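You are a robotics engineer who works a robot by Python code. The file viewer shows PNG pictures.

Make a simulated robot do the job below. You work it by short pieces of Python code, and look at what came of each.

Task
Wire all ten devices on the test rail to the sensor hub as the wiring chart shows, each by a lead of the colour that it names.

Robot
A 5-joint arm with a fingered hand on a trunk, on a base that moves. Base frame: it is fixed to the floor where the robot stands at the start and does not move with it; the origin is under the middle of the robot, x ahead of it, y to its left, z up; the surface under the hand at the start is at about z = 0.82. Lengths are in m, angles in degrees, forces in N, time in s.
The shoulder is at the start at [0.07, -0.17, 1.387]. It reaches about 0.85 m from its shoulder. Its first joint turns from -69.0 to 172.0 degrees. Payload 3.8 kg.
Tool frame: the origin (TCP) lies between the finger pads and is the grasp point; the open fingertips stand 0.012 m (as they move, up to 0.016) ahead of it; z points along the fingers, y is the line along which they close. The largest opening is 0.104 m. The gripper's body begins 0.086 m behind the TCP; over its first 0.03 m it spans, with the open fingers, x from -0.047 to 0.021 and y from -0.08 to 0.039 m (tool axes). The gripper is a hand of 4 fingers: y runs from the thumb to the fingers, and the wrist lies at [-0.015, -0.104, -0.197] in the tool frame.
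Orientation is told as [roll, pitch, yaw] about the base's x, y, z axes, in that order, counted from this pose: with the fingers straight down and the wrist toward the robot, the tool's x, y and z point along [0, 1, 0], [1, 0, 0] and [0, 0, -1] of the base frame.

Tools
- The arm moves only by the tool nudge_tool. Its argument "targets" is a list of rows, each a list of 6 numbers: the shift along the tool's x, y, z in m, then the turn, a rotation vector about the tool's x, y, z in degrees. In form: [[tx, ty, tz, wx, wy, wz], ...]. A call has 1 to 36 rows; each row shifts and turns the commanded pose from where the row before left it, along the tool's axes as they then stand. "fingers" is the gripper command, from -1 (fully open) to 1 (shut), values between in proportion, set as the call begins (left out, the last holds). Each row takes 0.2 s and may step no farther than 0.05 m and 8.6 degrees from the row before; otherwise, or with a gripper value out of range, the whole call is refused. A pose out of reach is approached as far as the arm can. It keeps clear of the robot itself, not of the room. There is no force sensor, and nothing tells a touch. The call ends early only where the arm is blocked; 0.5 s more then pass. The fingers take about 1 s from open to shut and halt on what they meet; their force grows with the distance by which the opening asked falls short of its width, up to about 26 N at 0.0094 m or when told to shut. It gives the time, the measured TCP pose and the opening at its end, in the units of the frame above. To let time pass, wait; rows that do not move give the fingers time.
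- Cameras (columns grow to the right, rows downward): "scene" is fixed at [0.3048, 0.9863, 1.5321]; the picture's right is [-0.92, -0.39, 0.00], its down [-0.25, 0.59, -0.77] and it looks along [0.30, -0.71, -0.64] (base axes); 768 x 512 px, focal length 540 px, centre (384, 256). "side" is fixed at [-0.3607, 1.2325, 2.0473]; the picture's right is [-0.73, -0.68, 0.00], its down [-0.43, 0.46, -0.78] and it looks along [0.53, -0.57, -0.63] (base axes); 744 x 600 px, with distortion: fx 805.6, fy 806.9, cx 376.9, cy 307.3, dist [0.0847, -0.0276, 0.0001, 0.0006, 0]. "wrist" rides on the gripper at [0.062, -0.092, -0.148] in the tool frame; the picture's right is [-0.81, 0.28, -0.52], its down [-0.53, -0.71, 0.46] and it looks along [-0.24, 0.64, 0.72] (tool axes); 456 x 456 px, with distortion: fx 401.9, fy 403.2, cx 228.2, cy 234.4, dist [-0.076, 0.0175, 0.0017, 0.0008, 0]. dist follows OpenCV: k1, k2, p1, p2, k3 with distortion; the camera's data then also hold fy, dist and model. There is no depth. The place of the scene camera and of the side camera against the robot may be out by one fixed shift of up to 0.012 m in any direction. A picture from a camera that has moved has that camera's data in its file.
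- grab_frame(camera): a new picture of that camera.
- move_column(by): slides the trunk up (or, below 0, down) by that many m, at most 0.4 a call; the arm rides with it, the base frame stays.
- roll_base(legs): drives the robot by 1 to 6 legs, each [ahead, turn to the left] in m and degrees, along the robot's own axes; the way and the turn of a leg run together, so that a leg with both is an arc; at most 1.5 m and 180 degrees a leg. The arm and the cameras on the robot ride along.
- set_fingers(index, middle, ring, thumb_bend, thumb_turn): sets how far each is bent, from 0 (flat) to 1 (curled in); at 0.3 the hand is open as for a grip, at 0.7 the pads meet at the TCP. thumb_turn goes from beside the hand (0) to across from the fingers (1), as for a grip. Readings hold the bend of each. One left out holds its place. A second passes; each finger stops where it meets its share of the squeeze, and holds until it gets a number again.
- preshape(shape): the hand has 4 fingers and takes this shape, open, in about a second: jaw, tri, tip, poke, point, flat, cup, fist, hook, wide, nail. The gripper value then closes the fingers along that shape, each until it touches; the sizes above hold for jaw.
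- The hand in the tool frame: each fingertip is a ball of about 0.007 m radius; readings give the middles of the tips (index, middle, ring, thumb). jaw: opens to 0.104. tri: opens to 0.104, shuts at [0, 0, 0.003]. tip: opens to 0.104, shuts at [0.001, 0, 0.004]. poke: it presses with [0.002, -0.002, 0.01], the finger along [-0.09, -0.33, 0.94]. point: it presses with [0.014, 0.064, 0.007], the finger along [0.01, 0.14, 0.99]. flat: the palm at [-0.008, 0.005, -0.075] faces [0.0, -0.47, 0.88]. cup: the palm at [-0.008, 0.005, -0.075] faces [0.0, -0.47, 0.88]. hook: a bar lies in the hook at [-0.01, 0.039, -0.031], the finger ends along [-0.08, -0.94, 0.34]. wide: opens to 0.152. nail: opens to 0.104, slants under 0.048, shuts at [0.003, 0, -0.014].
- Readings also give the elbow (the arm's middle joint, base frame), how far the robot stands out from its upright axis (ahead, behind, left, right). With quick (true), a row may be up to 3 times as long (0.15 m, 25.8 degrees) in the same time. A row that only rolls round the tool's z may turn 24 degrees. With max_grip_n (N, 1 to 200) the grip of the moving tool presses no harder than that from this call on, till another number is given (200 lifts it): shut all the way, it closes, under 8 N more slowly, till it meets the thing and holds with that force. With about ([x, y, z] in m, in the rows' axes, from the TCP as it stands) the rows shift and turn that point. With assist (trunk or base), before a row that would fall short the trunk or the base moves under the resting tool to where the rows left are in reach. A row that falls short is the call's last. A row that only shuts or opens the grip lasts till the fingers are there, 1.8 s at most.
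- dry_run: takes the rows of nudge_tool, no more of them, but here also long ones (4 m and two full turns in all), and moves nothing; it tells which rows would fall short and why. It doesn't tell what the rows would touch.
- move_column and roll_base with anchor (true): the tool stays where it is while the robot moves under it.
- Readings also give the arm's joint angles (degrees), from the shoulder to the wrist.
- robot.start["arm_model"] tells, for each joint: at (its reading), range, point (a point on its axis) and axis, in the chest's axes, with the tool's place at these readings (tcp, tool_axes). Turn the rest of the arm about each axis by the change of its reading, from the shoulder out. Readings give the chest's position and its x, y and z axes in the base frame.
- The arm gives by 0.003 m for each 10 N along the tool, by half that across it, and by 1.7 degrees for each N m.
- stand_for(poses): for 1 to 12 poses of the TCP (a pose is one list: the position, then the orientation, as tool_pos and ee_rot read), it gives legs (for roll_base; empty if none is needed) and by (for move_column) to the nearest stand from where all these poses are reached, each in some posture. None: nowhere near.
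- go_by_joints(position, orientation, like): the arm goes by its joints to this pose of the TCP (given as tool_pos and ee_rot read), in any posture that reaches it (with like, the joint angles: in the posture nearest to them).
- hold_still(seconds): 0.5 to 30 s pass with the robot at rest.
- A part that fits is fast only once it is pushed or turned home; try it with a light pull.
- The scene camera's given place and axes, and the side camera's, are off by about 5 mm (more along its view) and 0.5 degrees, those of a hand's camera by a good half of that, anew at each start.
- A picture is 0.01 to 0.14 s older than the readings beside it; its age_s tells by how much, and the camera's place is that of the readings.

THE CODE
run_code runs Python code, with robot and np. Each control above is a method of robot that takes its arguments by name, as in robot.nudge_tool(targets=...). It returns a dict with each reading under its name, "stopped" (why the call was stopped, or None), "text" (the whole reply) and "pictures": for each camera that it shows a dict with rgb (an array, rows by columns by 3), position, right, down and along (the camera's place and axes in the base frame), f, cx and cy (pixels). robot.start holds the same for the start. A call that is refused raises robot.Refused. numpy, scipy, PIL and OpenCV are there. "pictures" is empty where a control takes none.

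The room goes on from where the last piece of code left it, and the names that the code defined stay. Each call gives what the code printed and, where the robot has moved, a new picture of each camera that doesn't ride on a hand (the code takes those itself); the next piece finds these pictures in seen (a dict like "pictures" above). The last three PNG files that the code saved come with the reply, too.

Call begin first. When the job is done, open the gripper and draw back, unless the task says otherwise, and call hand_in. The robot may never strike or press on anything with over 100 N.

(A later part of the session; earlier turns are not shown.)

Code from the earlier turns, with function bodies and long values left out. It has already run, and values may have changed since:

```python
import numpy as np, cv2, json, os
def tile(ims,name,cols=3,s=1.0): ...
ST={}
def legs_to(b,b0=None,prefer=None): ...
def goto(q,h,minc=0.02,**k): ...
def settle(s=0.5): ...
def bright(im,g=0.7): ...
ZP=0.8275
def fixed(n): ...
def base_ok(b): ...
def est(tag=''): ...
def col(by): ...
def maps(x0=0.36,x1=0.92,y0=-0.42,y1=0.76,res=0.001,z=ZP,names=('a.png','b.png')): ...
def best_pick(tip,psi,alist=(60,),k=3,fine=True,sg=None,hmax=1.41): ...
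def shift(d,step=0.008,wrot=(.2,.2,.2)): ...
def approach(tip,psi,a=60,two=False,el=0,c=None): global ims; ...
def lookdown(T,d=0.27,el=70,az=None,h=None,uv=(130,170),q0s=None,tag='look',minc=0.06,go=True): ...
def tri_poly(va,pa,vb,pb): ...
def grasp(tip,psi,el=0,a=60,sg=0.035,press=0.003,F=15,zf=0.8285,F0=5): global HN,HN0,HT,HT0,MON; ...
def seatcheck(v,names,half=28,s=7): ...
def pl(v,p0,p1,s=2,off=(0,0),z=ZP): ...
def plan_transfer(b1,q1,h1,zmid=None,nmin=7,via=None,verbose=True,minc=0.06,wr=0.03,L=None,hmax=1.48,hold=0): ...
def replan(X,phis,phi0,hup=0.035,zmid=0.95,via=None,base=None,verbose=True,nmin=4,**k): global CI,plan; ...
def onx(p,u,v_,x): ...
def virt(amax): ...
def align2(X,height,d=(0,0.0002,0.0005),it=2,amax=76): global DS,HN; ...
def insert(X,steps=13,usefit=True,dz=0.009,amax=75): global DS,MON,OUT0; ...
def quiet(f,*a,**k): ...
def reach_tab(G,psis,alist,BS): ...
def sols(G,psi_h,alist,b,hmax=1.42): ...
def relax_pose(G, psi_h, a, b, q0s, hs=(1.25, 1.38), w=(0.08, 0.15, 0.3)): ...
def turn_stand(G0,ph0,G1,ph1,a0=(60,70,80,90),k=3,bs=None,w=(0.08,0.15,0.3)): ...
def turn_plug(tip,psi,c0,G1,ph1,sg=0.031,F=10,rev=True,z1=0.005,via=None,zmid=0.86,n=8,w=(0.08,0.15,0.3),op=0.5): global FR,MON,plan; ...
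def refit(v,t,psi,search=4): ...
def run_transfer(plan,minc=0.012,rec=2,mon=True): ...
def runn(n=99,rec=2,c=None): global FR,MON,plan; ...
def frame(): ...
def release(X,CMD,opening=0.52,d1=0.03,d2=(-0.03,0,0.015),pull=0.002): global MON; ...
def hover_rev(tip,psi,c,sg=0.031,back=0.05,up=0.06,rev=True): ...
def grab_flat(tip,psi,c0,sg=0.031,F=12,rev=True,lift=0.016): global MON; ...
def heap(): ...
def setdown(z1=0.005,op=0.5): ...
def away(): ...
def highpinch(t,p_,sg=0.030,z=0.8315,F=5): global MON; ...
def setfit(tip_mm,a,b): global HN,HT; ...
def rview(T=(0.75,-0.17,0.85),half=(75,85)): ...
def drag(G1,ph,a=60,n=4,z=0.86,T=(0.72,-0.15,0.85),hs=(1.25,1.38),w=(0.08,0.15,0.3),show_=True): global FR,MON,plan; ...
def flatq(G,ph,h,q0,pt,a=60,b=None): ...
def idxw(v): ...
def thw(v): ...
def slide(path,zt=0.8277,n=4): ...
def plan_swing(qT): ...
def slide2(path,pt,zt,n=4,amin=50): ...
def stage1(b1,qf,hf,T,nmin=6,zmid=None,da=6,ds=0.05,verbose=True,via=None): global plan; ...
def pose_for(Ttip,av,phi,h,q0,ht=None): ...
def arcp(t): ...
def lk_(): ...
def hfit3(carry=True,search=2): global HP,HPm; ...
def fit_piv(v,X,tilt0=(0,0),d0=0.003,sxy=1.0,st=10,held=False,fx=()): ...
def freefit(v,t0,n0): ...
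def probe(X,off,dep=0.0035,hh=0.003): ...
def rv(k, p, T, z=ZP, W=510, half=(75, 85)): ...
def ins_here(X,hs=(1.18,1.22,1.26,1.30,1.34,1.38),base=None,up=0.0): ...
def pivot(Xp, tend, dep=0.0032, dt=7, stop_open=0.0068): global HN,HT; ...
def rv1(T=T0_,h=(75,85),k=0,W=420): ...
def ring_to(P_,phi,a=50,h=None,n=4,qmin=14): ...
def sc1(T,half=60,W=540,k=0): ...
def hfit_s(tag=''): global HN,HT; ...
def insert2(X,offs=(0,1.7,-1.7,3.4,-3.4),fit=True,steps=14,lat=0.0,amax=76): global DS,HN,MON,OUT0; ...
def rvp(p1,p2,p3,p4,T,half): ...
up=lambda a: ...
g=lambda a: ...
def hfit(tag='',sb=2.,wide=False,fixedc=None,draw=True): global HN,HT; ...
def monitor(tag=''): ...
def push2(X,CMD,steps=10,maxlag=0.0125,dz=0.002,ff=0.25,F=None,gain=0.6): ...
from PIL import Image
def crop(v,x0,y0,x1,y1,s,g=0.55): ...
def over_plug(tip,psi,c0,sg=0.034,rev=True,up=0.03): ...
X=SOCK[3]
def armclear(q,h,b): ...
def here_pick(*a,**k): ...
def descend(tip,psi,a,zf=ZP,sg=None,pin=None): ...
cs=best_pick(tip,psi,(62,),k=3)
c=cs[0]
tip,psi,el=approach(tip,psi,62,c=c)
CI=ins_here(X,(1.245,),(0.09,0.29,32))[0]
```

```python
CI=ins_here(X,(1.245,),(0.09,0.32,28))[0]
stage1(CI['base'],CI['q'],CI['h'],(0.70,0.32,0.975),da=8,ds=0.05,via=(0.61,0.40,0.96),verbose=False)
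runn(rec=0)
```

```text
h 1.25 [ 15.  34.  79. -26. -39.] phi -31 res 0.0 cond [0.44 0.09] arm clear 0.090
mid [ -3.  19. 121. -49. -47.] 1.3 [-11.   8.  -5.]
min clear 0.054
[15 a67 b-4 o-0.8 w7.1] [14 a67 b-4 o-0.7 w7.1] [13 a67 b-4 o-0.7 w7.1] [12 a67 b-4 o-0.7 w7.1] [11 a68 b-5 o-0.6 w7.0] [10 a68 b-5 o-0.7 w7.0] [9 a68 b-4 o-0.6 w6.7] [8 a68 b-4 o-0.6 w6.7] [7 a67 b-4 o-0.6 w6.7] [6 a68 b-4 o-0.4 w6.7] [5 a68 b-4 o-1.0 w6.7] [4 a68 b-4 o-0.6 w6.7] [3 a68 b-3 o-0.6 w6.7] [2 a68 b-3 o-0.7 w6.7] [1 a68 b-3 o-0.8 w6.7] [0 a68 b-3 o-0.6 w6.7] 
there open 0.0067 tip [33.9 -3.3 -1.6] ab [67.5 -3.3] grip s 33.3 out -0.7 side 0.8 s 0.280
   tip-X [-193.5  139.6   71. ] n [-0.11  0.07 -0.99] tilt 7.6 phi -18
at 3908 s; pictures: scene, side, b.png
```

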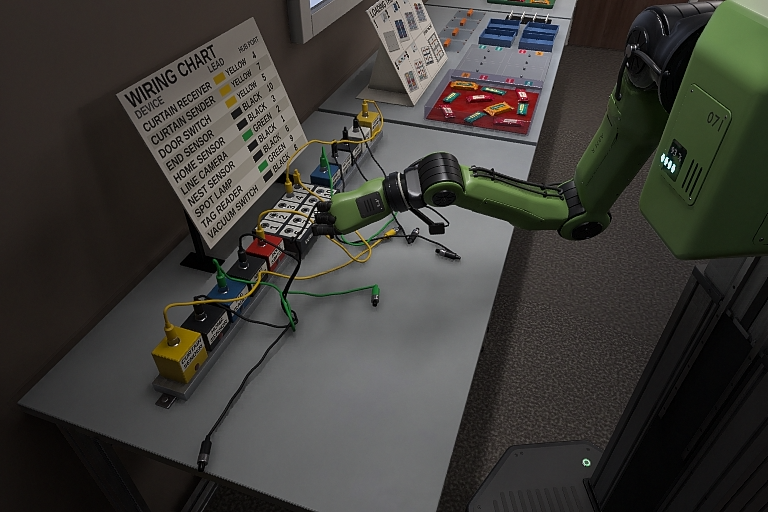

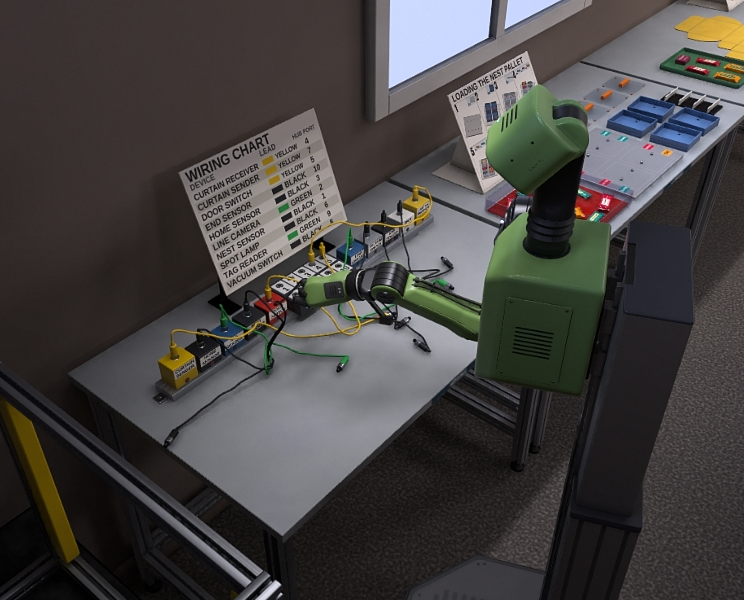

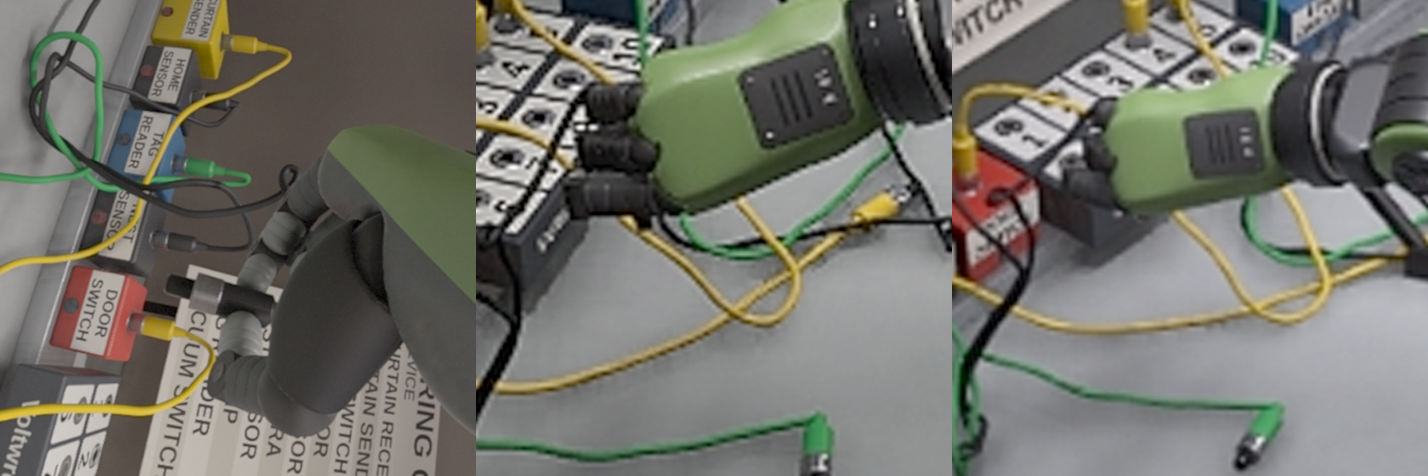

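```python
CI=ins_here(X,(1.245,))[0]
plan=plan_transfer(ST['base'],CI['q'],CI['h']+0.05,zmid=0.975,nmin=9,via=(0.77,0.20,0.98),L=[],verbose=False)
runn(rec=0)
```

```text
h 1.25 [ 16.  33.  79. -26. -40.] phi -31 res 0.0 cond [0.44 0.09] arm clear 0.089
[8 a68 b-4 o-0.7 w6.7] [7 a68 b-4 o-0.8 w6.7] [6 a68 b-4 o-0.5 w6.7] [5 a68 b-4 o-0.6 w6.7] [4 a68 b-4 o-0.8 w6.7] [3 a69 b-4 o-0.7 w6.7] [2 a69 b-4 o-0.7 w6.7] [1 a69 b-4 o-0.8 w6.7] [0 a70 b-4 o-0.7 w6.7] 
there open 0.0067 tip [34.6 -3.7 -2.8] ab [69.8 -4.1] grip s 33.5 out -0.7 side 0.9 s 0.282
   tip-X [-2.4 -0.1 48. ] n [-0.04  0.01 -1.  ] tilt 2.4 phi -31
at 3931 s; pictures: scene, side, b.png
```

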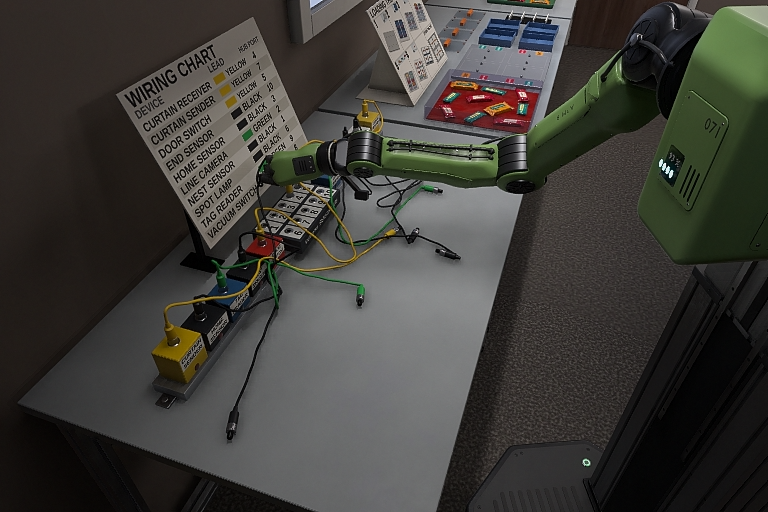

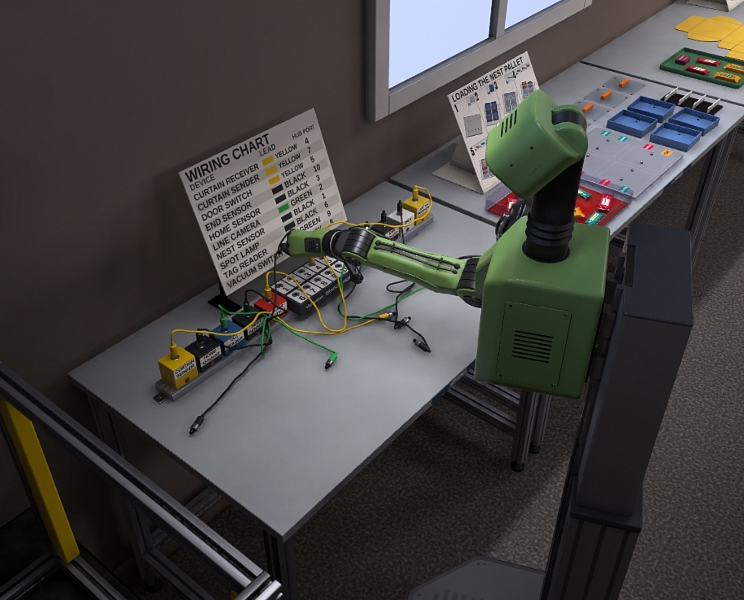

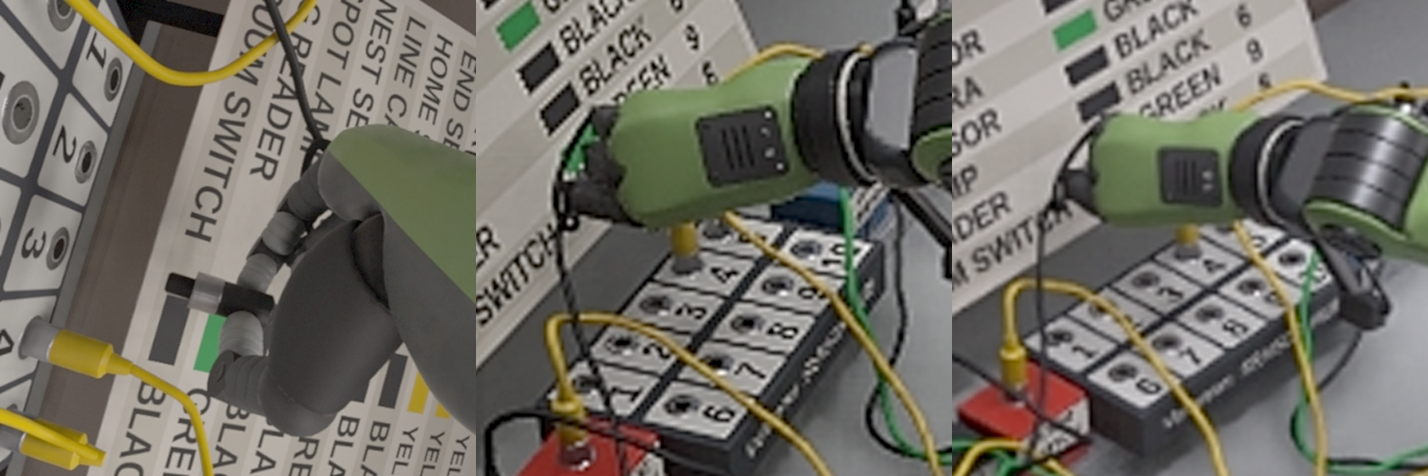

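```python
F,CMD=insert2(X,offs=(1.5,3.2,-0.2,4.9,-1.9),steps=0)
```

```text
near 0.0067 tip [34.8 -3.6 -3.5] ab [70.3 -3.4] grip s 33.5 out -1.2 side 0.6 s 0.204 moved 0.8
near 0.0067 tip [34.9 -3.6 -3.6] ab [70.3 -3.4] grip s 33.5 out -1.3 side 0.6 s 0.202 moved 0.5
elev 8 phi -28
in depth 3.2 [0.2 1.2] s 33.8 sc 0.18 lag 0.4
   off 1.5 tip [-0.4  1.  -3.5] 0.0063
at 3943 s; pictures: scene, side, a.png
```

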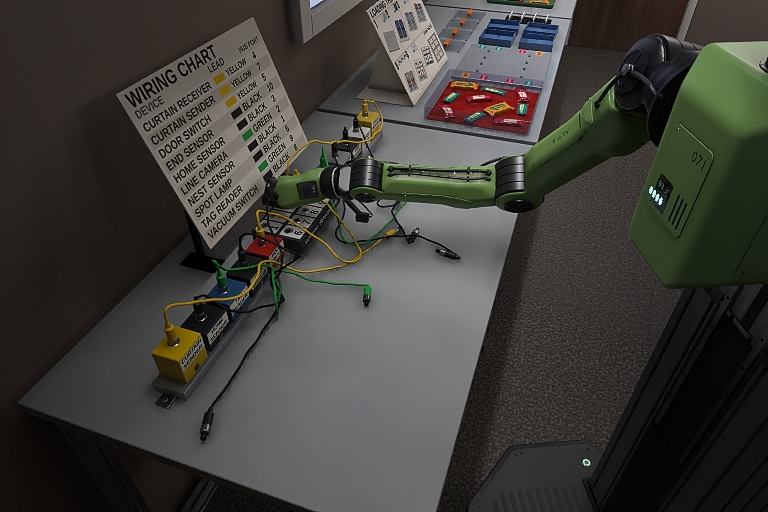

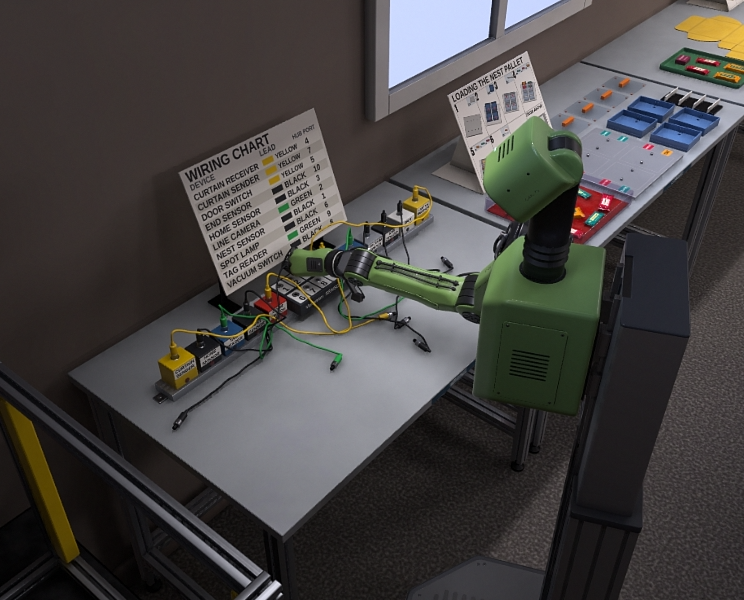

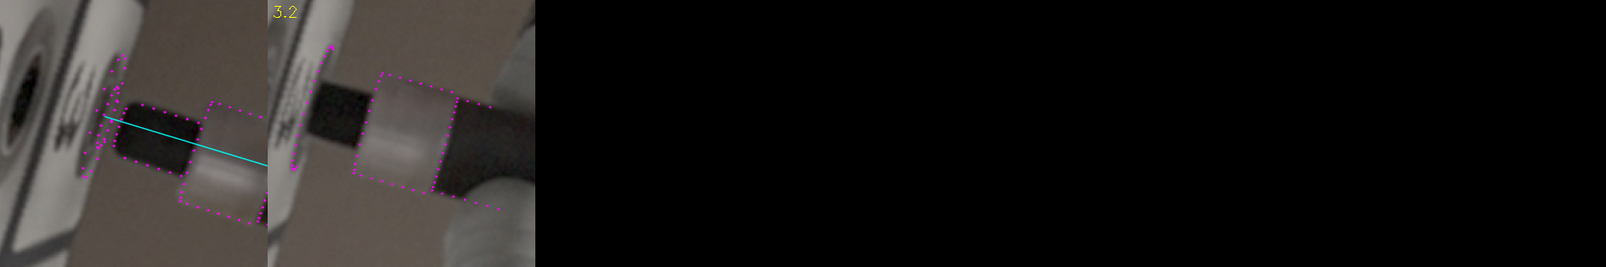

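```python
F,CMD=push2(X,CMD,10,F=F)
```

```text
push 0 model tip [ 0.3  1.7 -4.1] | depth 3.9 tilt [2.3 1.8] s 34.0 lag [0.7 1.  1.9] open 0.0063 sc 0.18 
push 1 model tip [-0.   1.5 -5.7] | depth 5.0 tilt [-0.2  1.2] s 33.5 lag [1.2 2.  2.3] open 0.0063 sc 0.18 
push 2 model tip [-0.4  0.8 -6.5] | depth 5.6 tilt [1.3 0.6] s 33.3 lag [1.1 2.2 3.5] open 0.0063 sc 0.18 
push 3 model tip [-0.6 -0.4 -7.3] | depth 6.3 tilt [ 0.6 -0.9] s 33.2 lag [1.5 1.6 4.8] open 0.0063 sc 0.17 
push 4 model tip [-1.3  0.4 -8. ] | depth 6.6 tilt [-0.5  0.2] s 32.8 lag [1.1 2.6 6.1] open 0.0063 sc 0.18 
push 5 model tip [-1.2  0.7 -8.6] | depth 7.2 tilt [-0.9  1.2] s 33.1 lag [1.4 3.3 7.5] open 0.0063 sc 0.18 
push 6 model tip [ -0.1  -0.1 -12.1] | depth 11.0 tilt [2.7 0.1] s 32.8 lag [2.5 3.3 6. ] open 0.0063 sc 0.17
at 3953 s; pictures: scene, side, a.png
```

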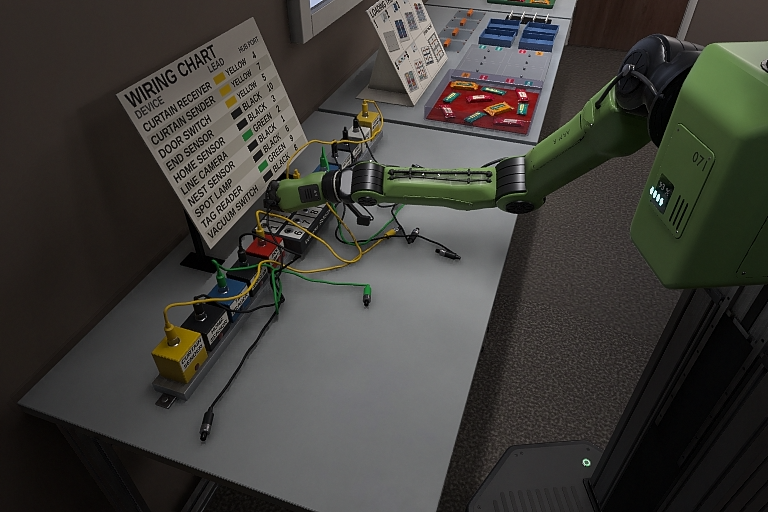

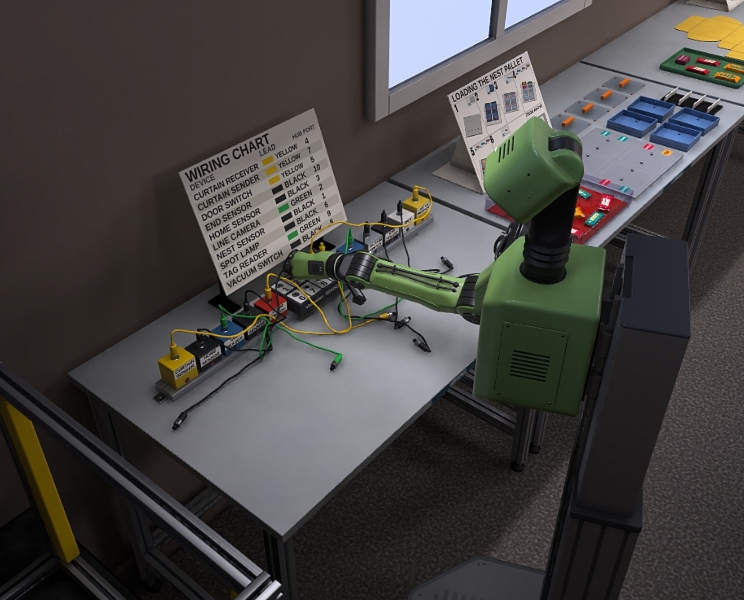

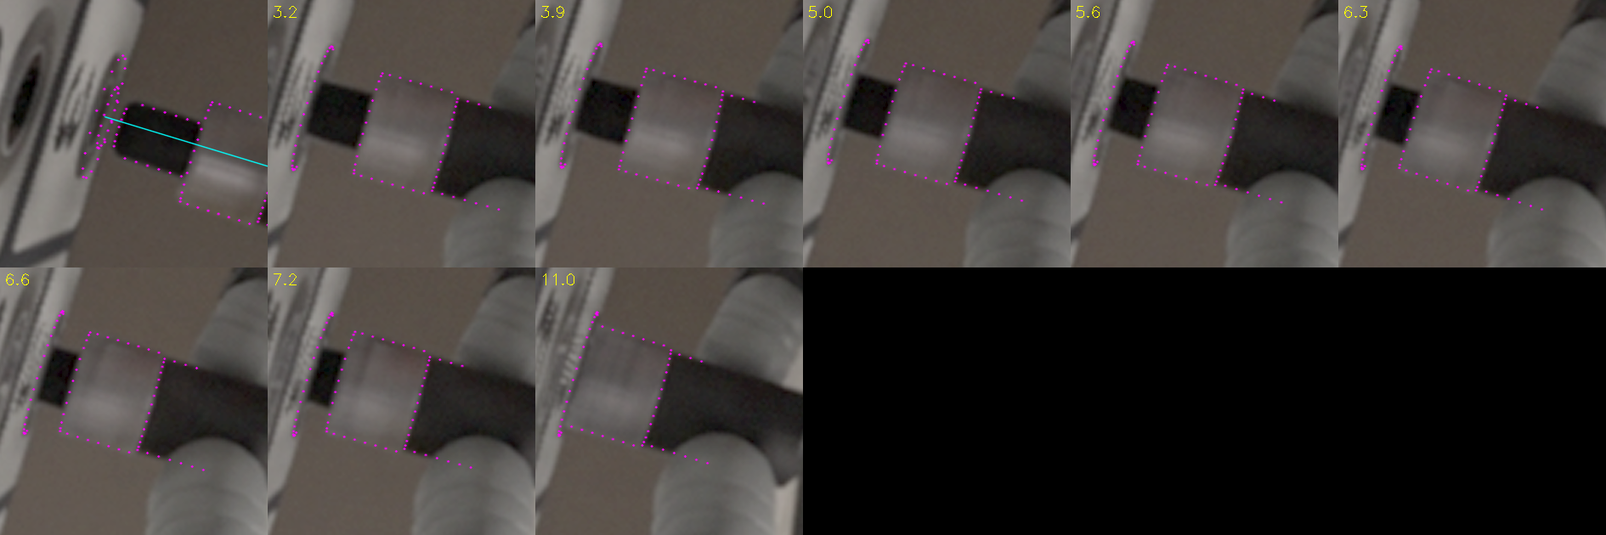

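```python
F,CMD=push2(X,CMD,1,dz=0.0012,F=F)
v=release(X,CMD,opening=0.6,d2=(-0.02,0.005,0.03))
```

```text
push 0 model tip [ -1.4  -0.6 -12.8] | depth 11.1 tilt [-0.5 -0.4] s 32.2 lag [1.8 3.  6.5] open 0.0064 sc 0.18 
pull: depth 11.2 -> 11.0 lag [0.9 0.9 0.5]
released depth 10.6 [1.8 3. ] 0.0219
at 3964 s; pictures: scene, side, a.png, b.png
```

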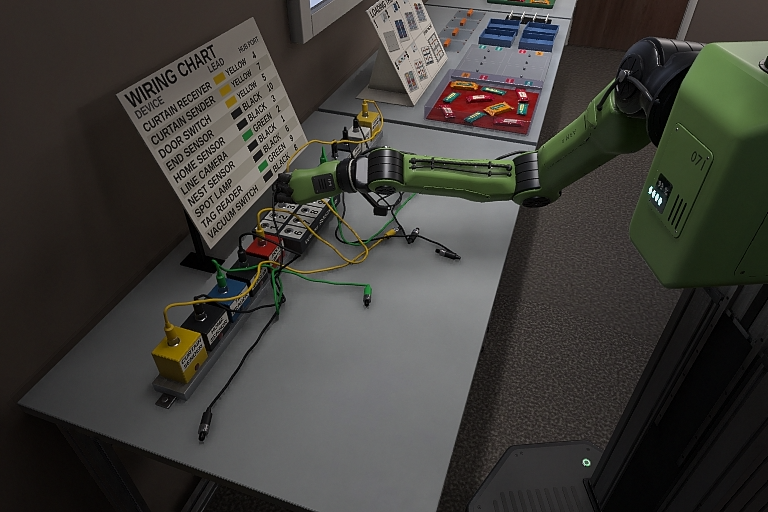

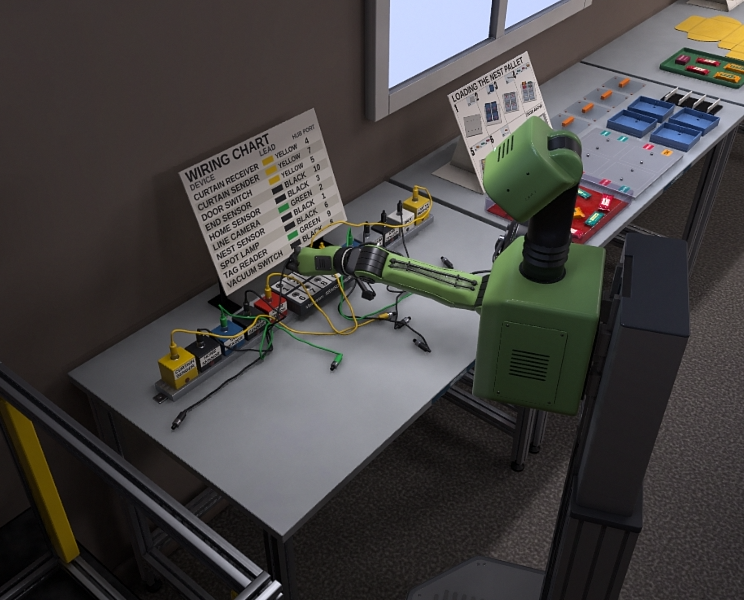

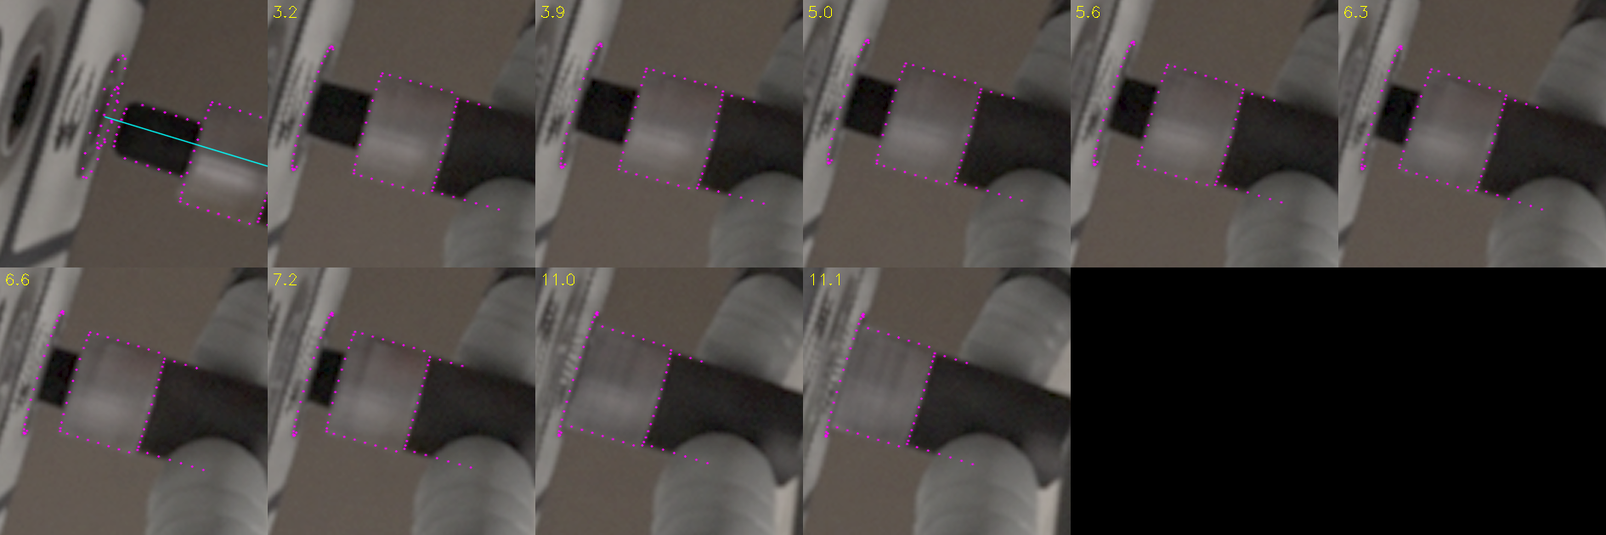

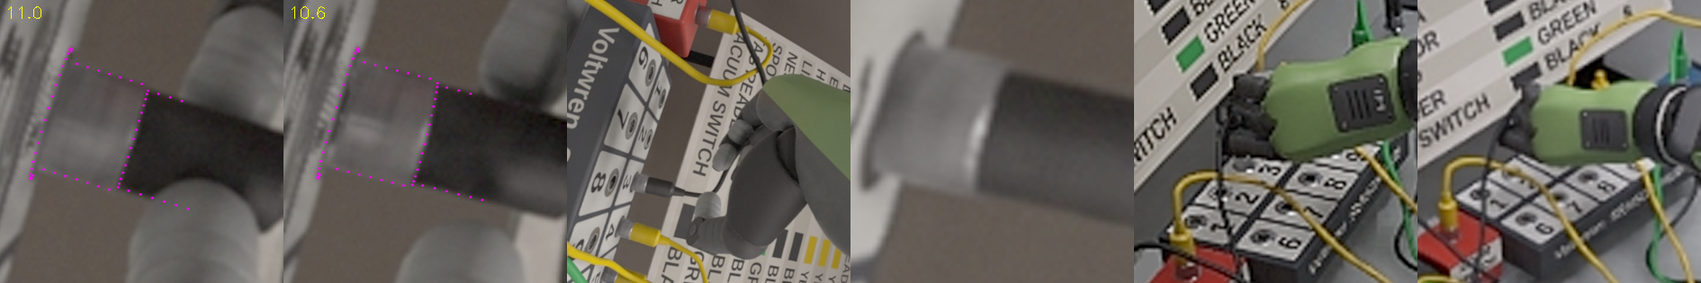

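```python
shift([-0.05,0,0.005],0.01);settle();v=est()
tile([cv2.resize(bright(v['rgb'],0.55),(600,600))]+rview((0.84,0.25,0.92),(60,70)),'a.png',3,0.85)
```

```text
at 3967 s; pictures: scene, side, a.png
```

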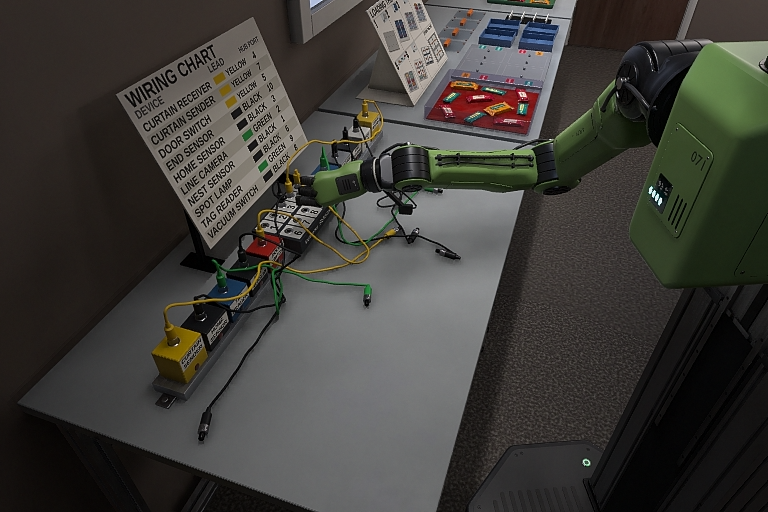

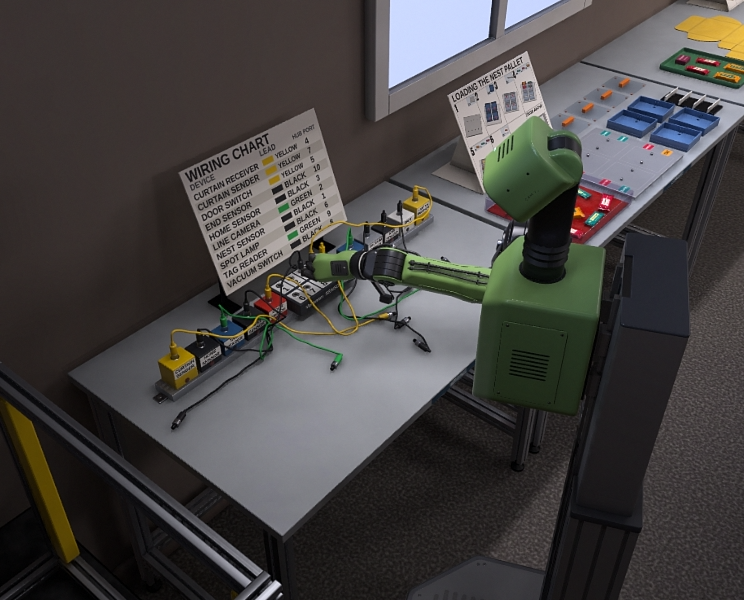

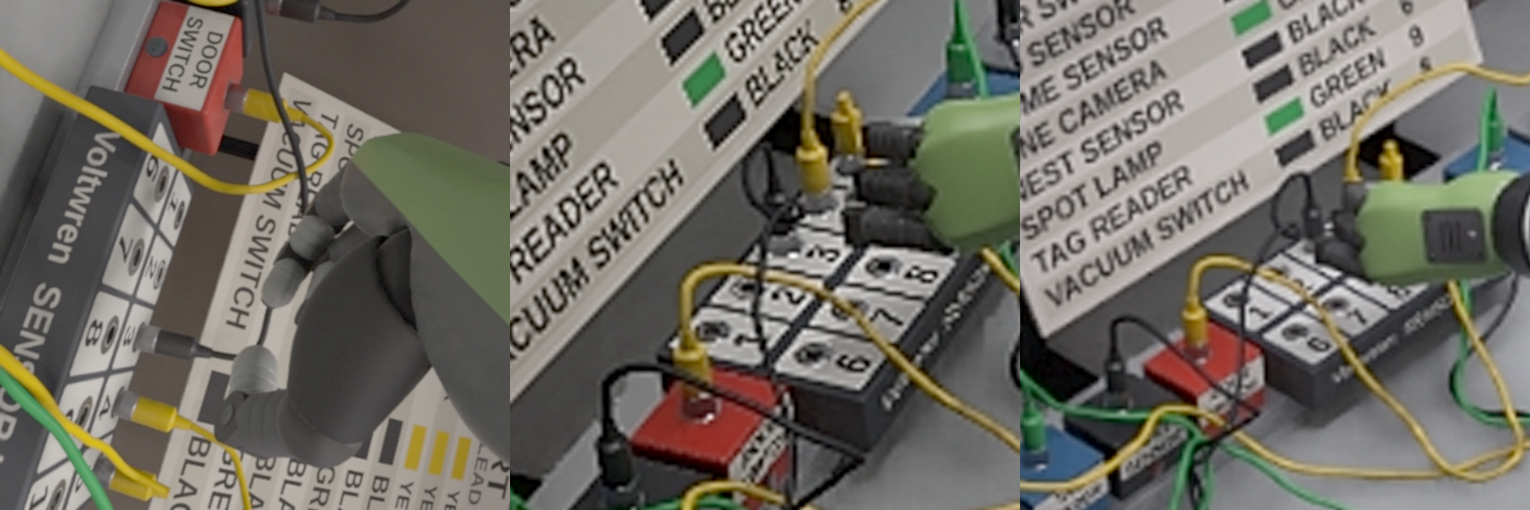

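```python
away();v=est()
Image.fromarray(crop(v,0,0,456,456,2)).save('c.png')
goto([-50,90,110,-30,30],1.46,0.03);settle()
maps(0.40,0.95,-0.40,0.75,0.001)
```

```text
at 3976 s; pictures: scene, side, c.png, a.png, b.png
```

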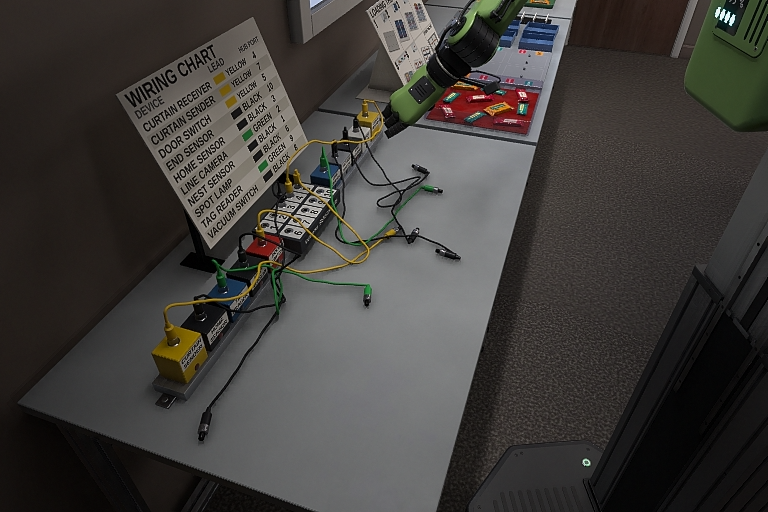

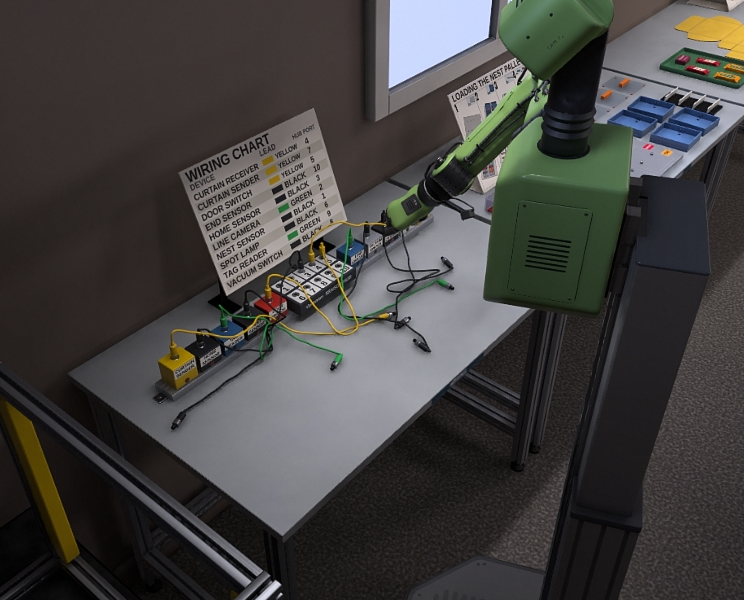

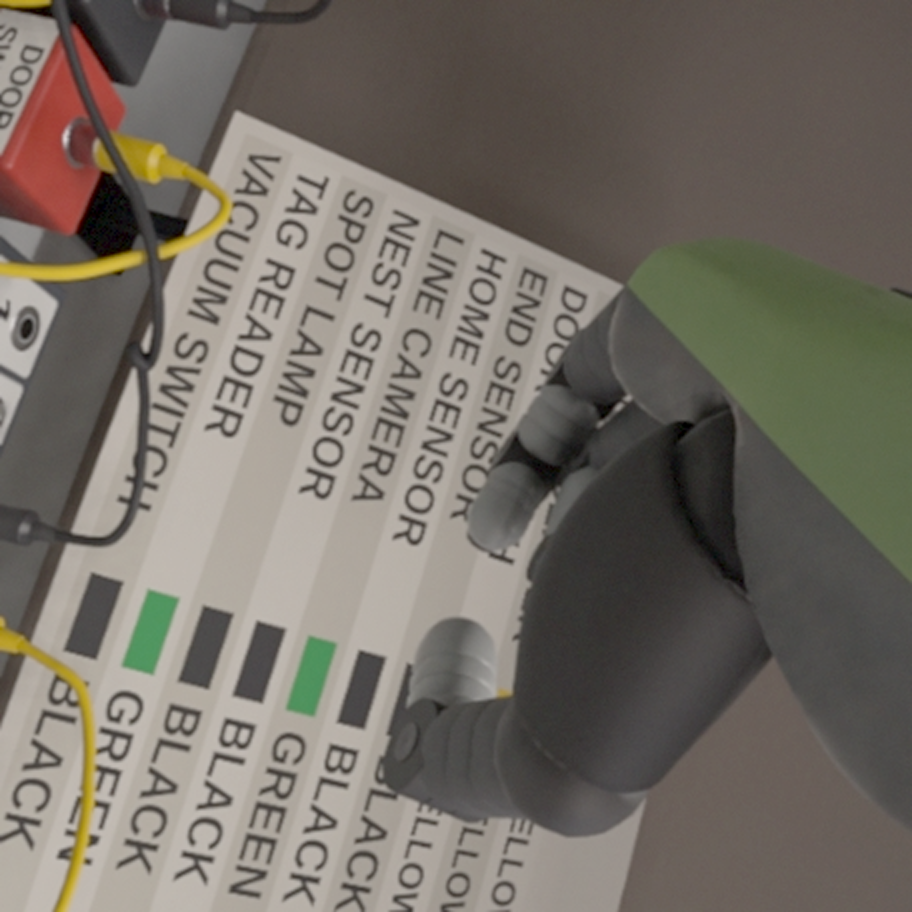

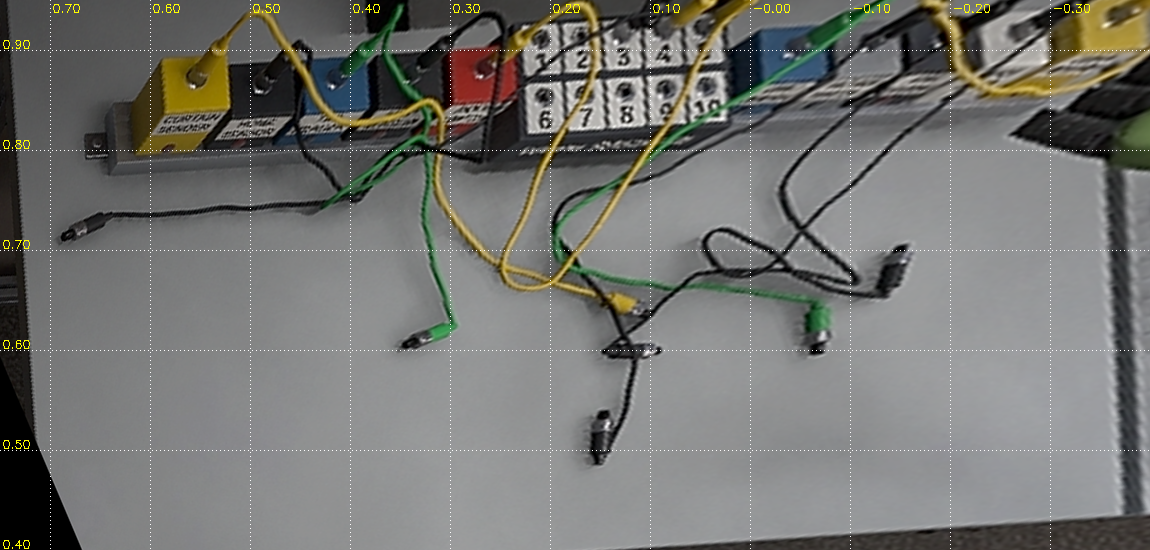

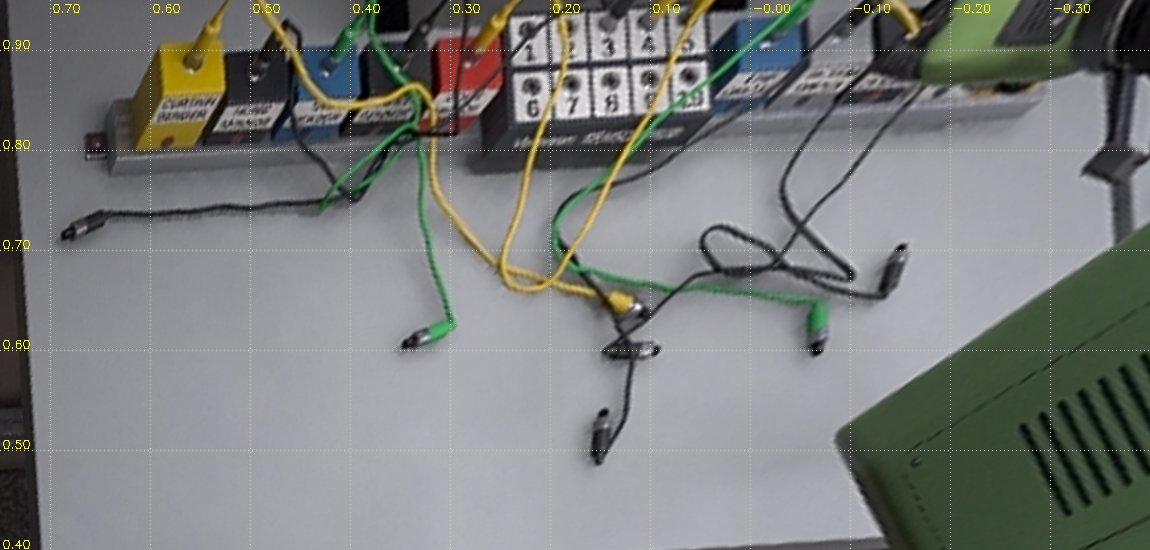

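```python
vw=v
sc=fixed('scene');sd=fixed('side')
A_=cv2.resize(bright(sc['rgb'],0.65)[150:310,220:380],None,fx=5,fy=5,interpolation=cv2.INTER_CUBIC)
B_=cv2.resize(bright(sd['rgb'],0.65)[215:375,225:385],None,fx=5,fy=5,interpolation=cv2.INTER_CUBIC)
Image.fromarray(np.hstack([A_,B_])).save('a.png')
```

```text
at 3976 s; pictures: a.png
```

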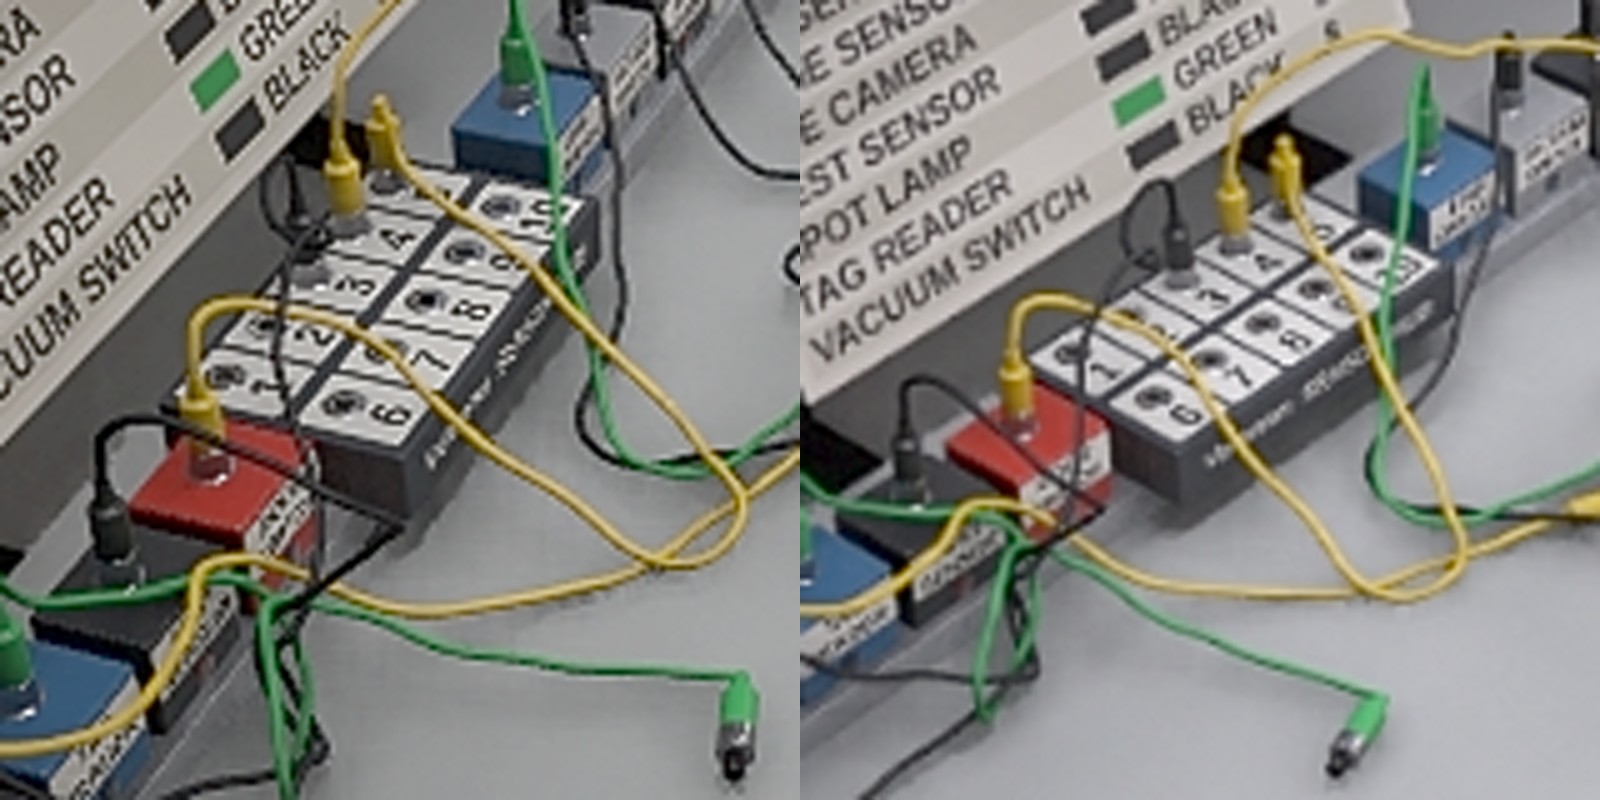

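```python
S_=lambda pts:[(220+x/5,150+y/5) for x,y in pts]
print('B2');PB=tri_poly(vw,np.array([(40,530),(120,535),(142,470),(145,360),(157,280),(145,220),(110,150),(65,20)])/2,sc,S_([(298,205),(290,165),(272,165),(265,205),(290,240),(320,235),(290,255),(278,320),(280,385),(308,460),(322,540),(315,590)]))
print('Y2');PY=tri_poly(vw,np.array([(170,168),(228,205),(170,250),(80,272),(5,270)])/2,sc,S_([(197,385),(195,330),(215,302),(270,300),(340,320),(395,355),(440,410)]))
tip,psi=np.array([0.595,-0.067,ZP]),180
cs=best_pick(tip,psi,k=5)
```

```text
B2
[ 20. 265.] [0.8875 0.188  0.9042] 0.0 97
[ 60. 268.] [0.8777 0.1957 0.9377] 2.3 59
[ 71. 235.] [0.8626 0.2186 0.9455] 0.0 70
[ 72. 180.] [0.8343 0.2508 0.9445] 0.1 117
[ 78. 140.] [0.821  0.2748 0.9438] 0.2 191
[ 72. 110.] [0.815  0.2918 0.9346] 0.1 213
[55. 75.] [0.8055 0.3084 0.9187] 0.1 242
[32. 10.] [0.7794 0.3339 0.9027] 0.1 277
Y2
[85. 84.] [0.7885 0.2976 0.9507] 0.0 113
[114. 102.] [0.8239 0.3095 0.9552] 0.0 65
[ 85. 125.] [0.8255 0.2883 0.9415] 0.0 82
[ 40. 136.] [0.811  0.2665 0.924 ] 0.0 113
[  2. 135.] [0.7983 0.256  0.909 ] 0.1 137
{'tot': np.float64(0.261), 'score': np.float64(0.903), 'base': array([ 0.08, -0.4 , 80.  ]), 'h': np.float64(1.125), 'q': array([-46.046, 101.744,  73.929,  46.629, 114.051]), 'sl': np.float64(11.14), 'a': np.int64(60)}
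{'tot': np.float64(0.249), 'score': np.float64(0.947), 'base': array([  0.08,  -0.5 , 100.  ]), 'h': np.float64(1.171), 'q': array([-46.095,  86.374,  52.653,  54.091, 113.612]), 'sl': np.float64(-39.348), 'a': np.int64(60)}
{'tot': np.float64(0.194), 'score': np.float64(0.784), 'base': array([ 0.04, -0.35, 80.  ]), 'h': np.float64(1.14), 'q': array([-48.718,  97.426,  64.266,  55.852, 108.994]), 'sl': np.float64(18.337), 'a': np.int64(60)}
{'tot': np.float64(0.189), 'score': np.float64(0.821), 'base': array([ 0.08, -0.45, 90.  ]), 'h': np.float64(1.156), 'q': array([-48.295,  94.315,  64.521,  49.003, 113.4  ]), 'sl': np.float64(39.884), 'a': np.int64(60)}
{'tot': np.float64(0.175), 'score': np.float64(0.806), 'base': array([ 0.08, -0.3 , 70.  ]), 'h': np.float64(1.139), 'q': array([-48.263, 103.603,  80.648,  46.067, 107.473]), 'sl': np.float64(9.852), 'a': np.int64(60)}
at 3976 s; pictures: none, as the robot has not moved
```

```python
tip,psi=np.array([0.596,-0.066,ZP]),177
cs=best_pick(tip,psi,(62,),k=4)
c=cs[0];print(armclear(c['q'],c['h'],c['base']),legs_to(c['base']))
tip,psi,el=approach(tip,psi,62,c=c)
```

```text
{'tot': np.float64(0.254), 'score': np.float64(0.863), 'base': array([ 0.04, -0.4 , 90.  ]), 'h': np.float64(1.183), 'q': array([-47.994,  87.624,  57.363,  52.657, 108.178]), 'sl': np.float64(-43.928), 'a': np.int64(62)}
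{'tot': np.float64(0.245), 'score': np.float64(0.887), 'base': array([ 0.08, -0.4 , 80.  ]), 'h': np.float64(1.143), 'q': array([-46.735, 100.453,  76.263,  40.67 , 113.488]), 'sl': np.float64(12.674), 'a': np.int64(62)}
{'tot': np.float64(0.235), 'score': np.float64(0.837), 'base': array([ 0.04, -0.3 , 70.  ]), 'h': np.float64(1.121), 'q': array([-47.282, 104.289,  73.741,  49.736, 109.476]), 'sl': np.float64(8.846), 'a': np.int64(62)}
{'tot': np.float64(0.224), 'score': np.float64(0.858), 'base': array([ 0.04, -0.45, 90.  ]), 'h': np.float64(1.135), 'q': array([-47.15 ,  94.839,  57.001,  53.11 , 115.244]), 'sl': np.float64(25.999), 'a': np.int64(62)}
0.08811879983874264 [[0, 58.26199937748251], [-0.719955783364506, 0], [0, 3.8865990884557107]]
plug [ 0.595  -0.0686  0.8275] 180.5842813866693 0.2416476304839783
at 3992 s; pictures: scene, side, a.png
```

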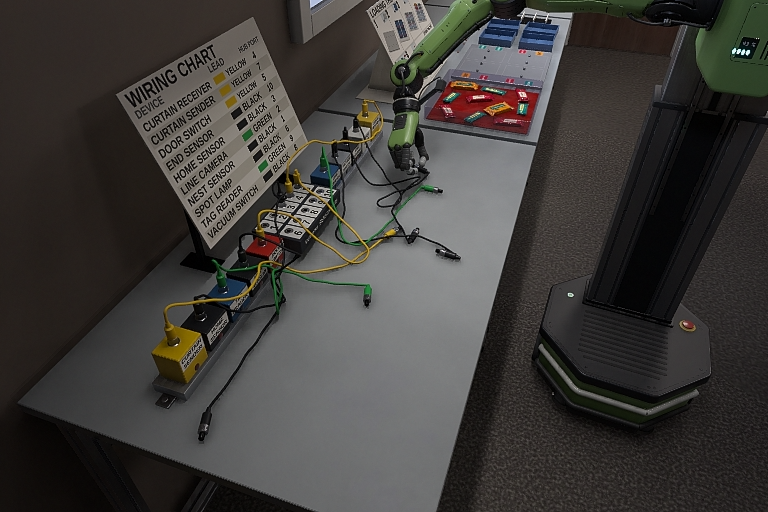

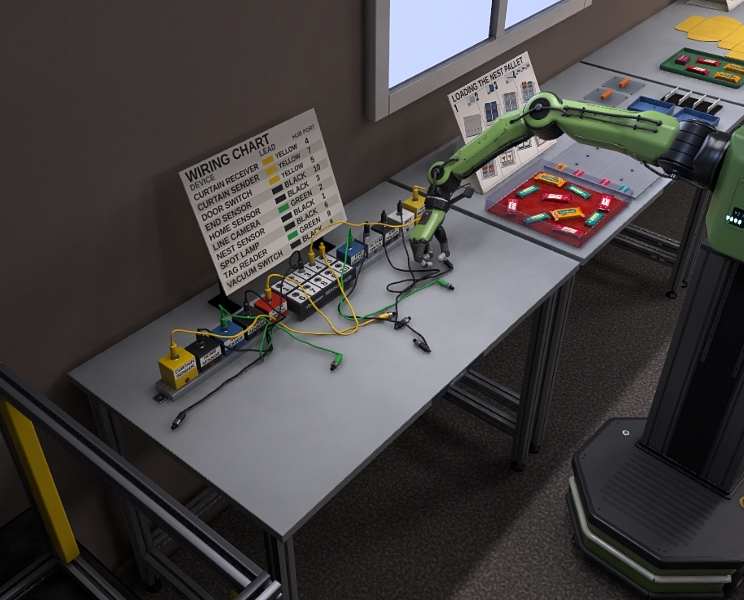

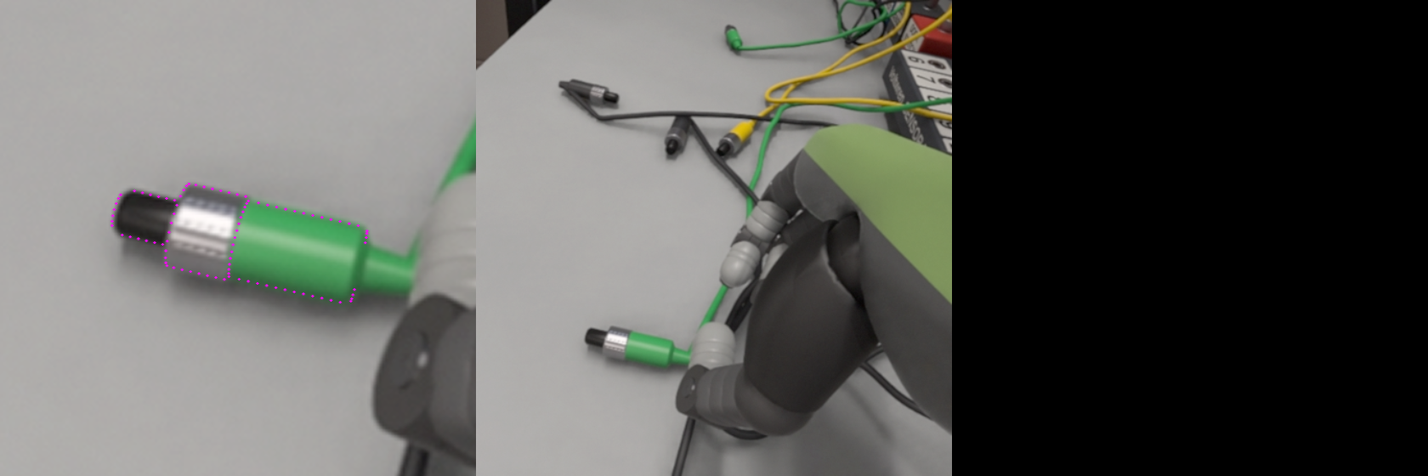

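```python
G2tip,G2psi,G2c=tip.copy(),psi,c
v0=est();Image.fromarray(crop(v0,160,50,400,260,5)).save('b.png')
ims=[]
v1=lookdown(np.array([0.67,0.08,0.83]),0.24,70,uv=(140,170))
Image.fromarray(crop(v1,0,0,456,456,2.5)).save('a.png')
```

```text
look cost 0.63 [ 36.  31.  25. -71.  93.] 1.44
at 4003 s; pictures: scene, side, b.png, a.png
```

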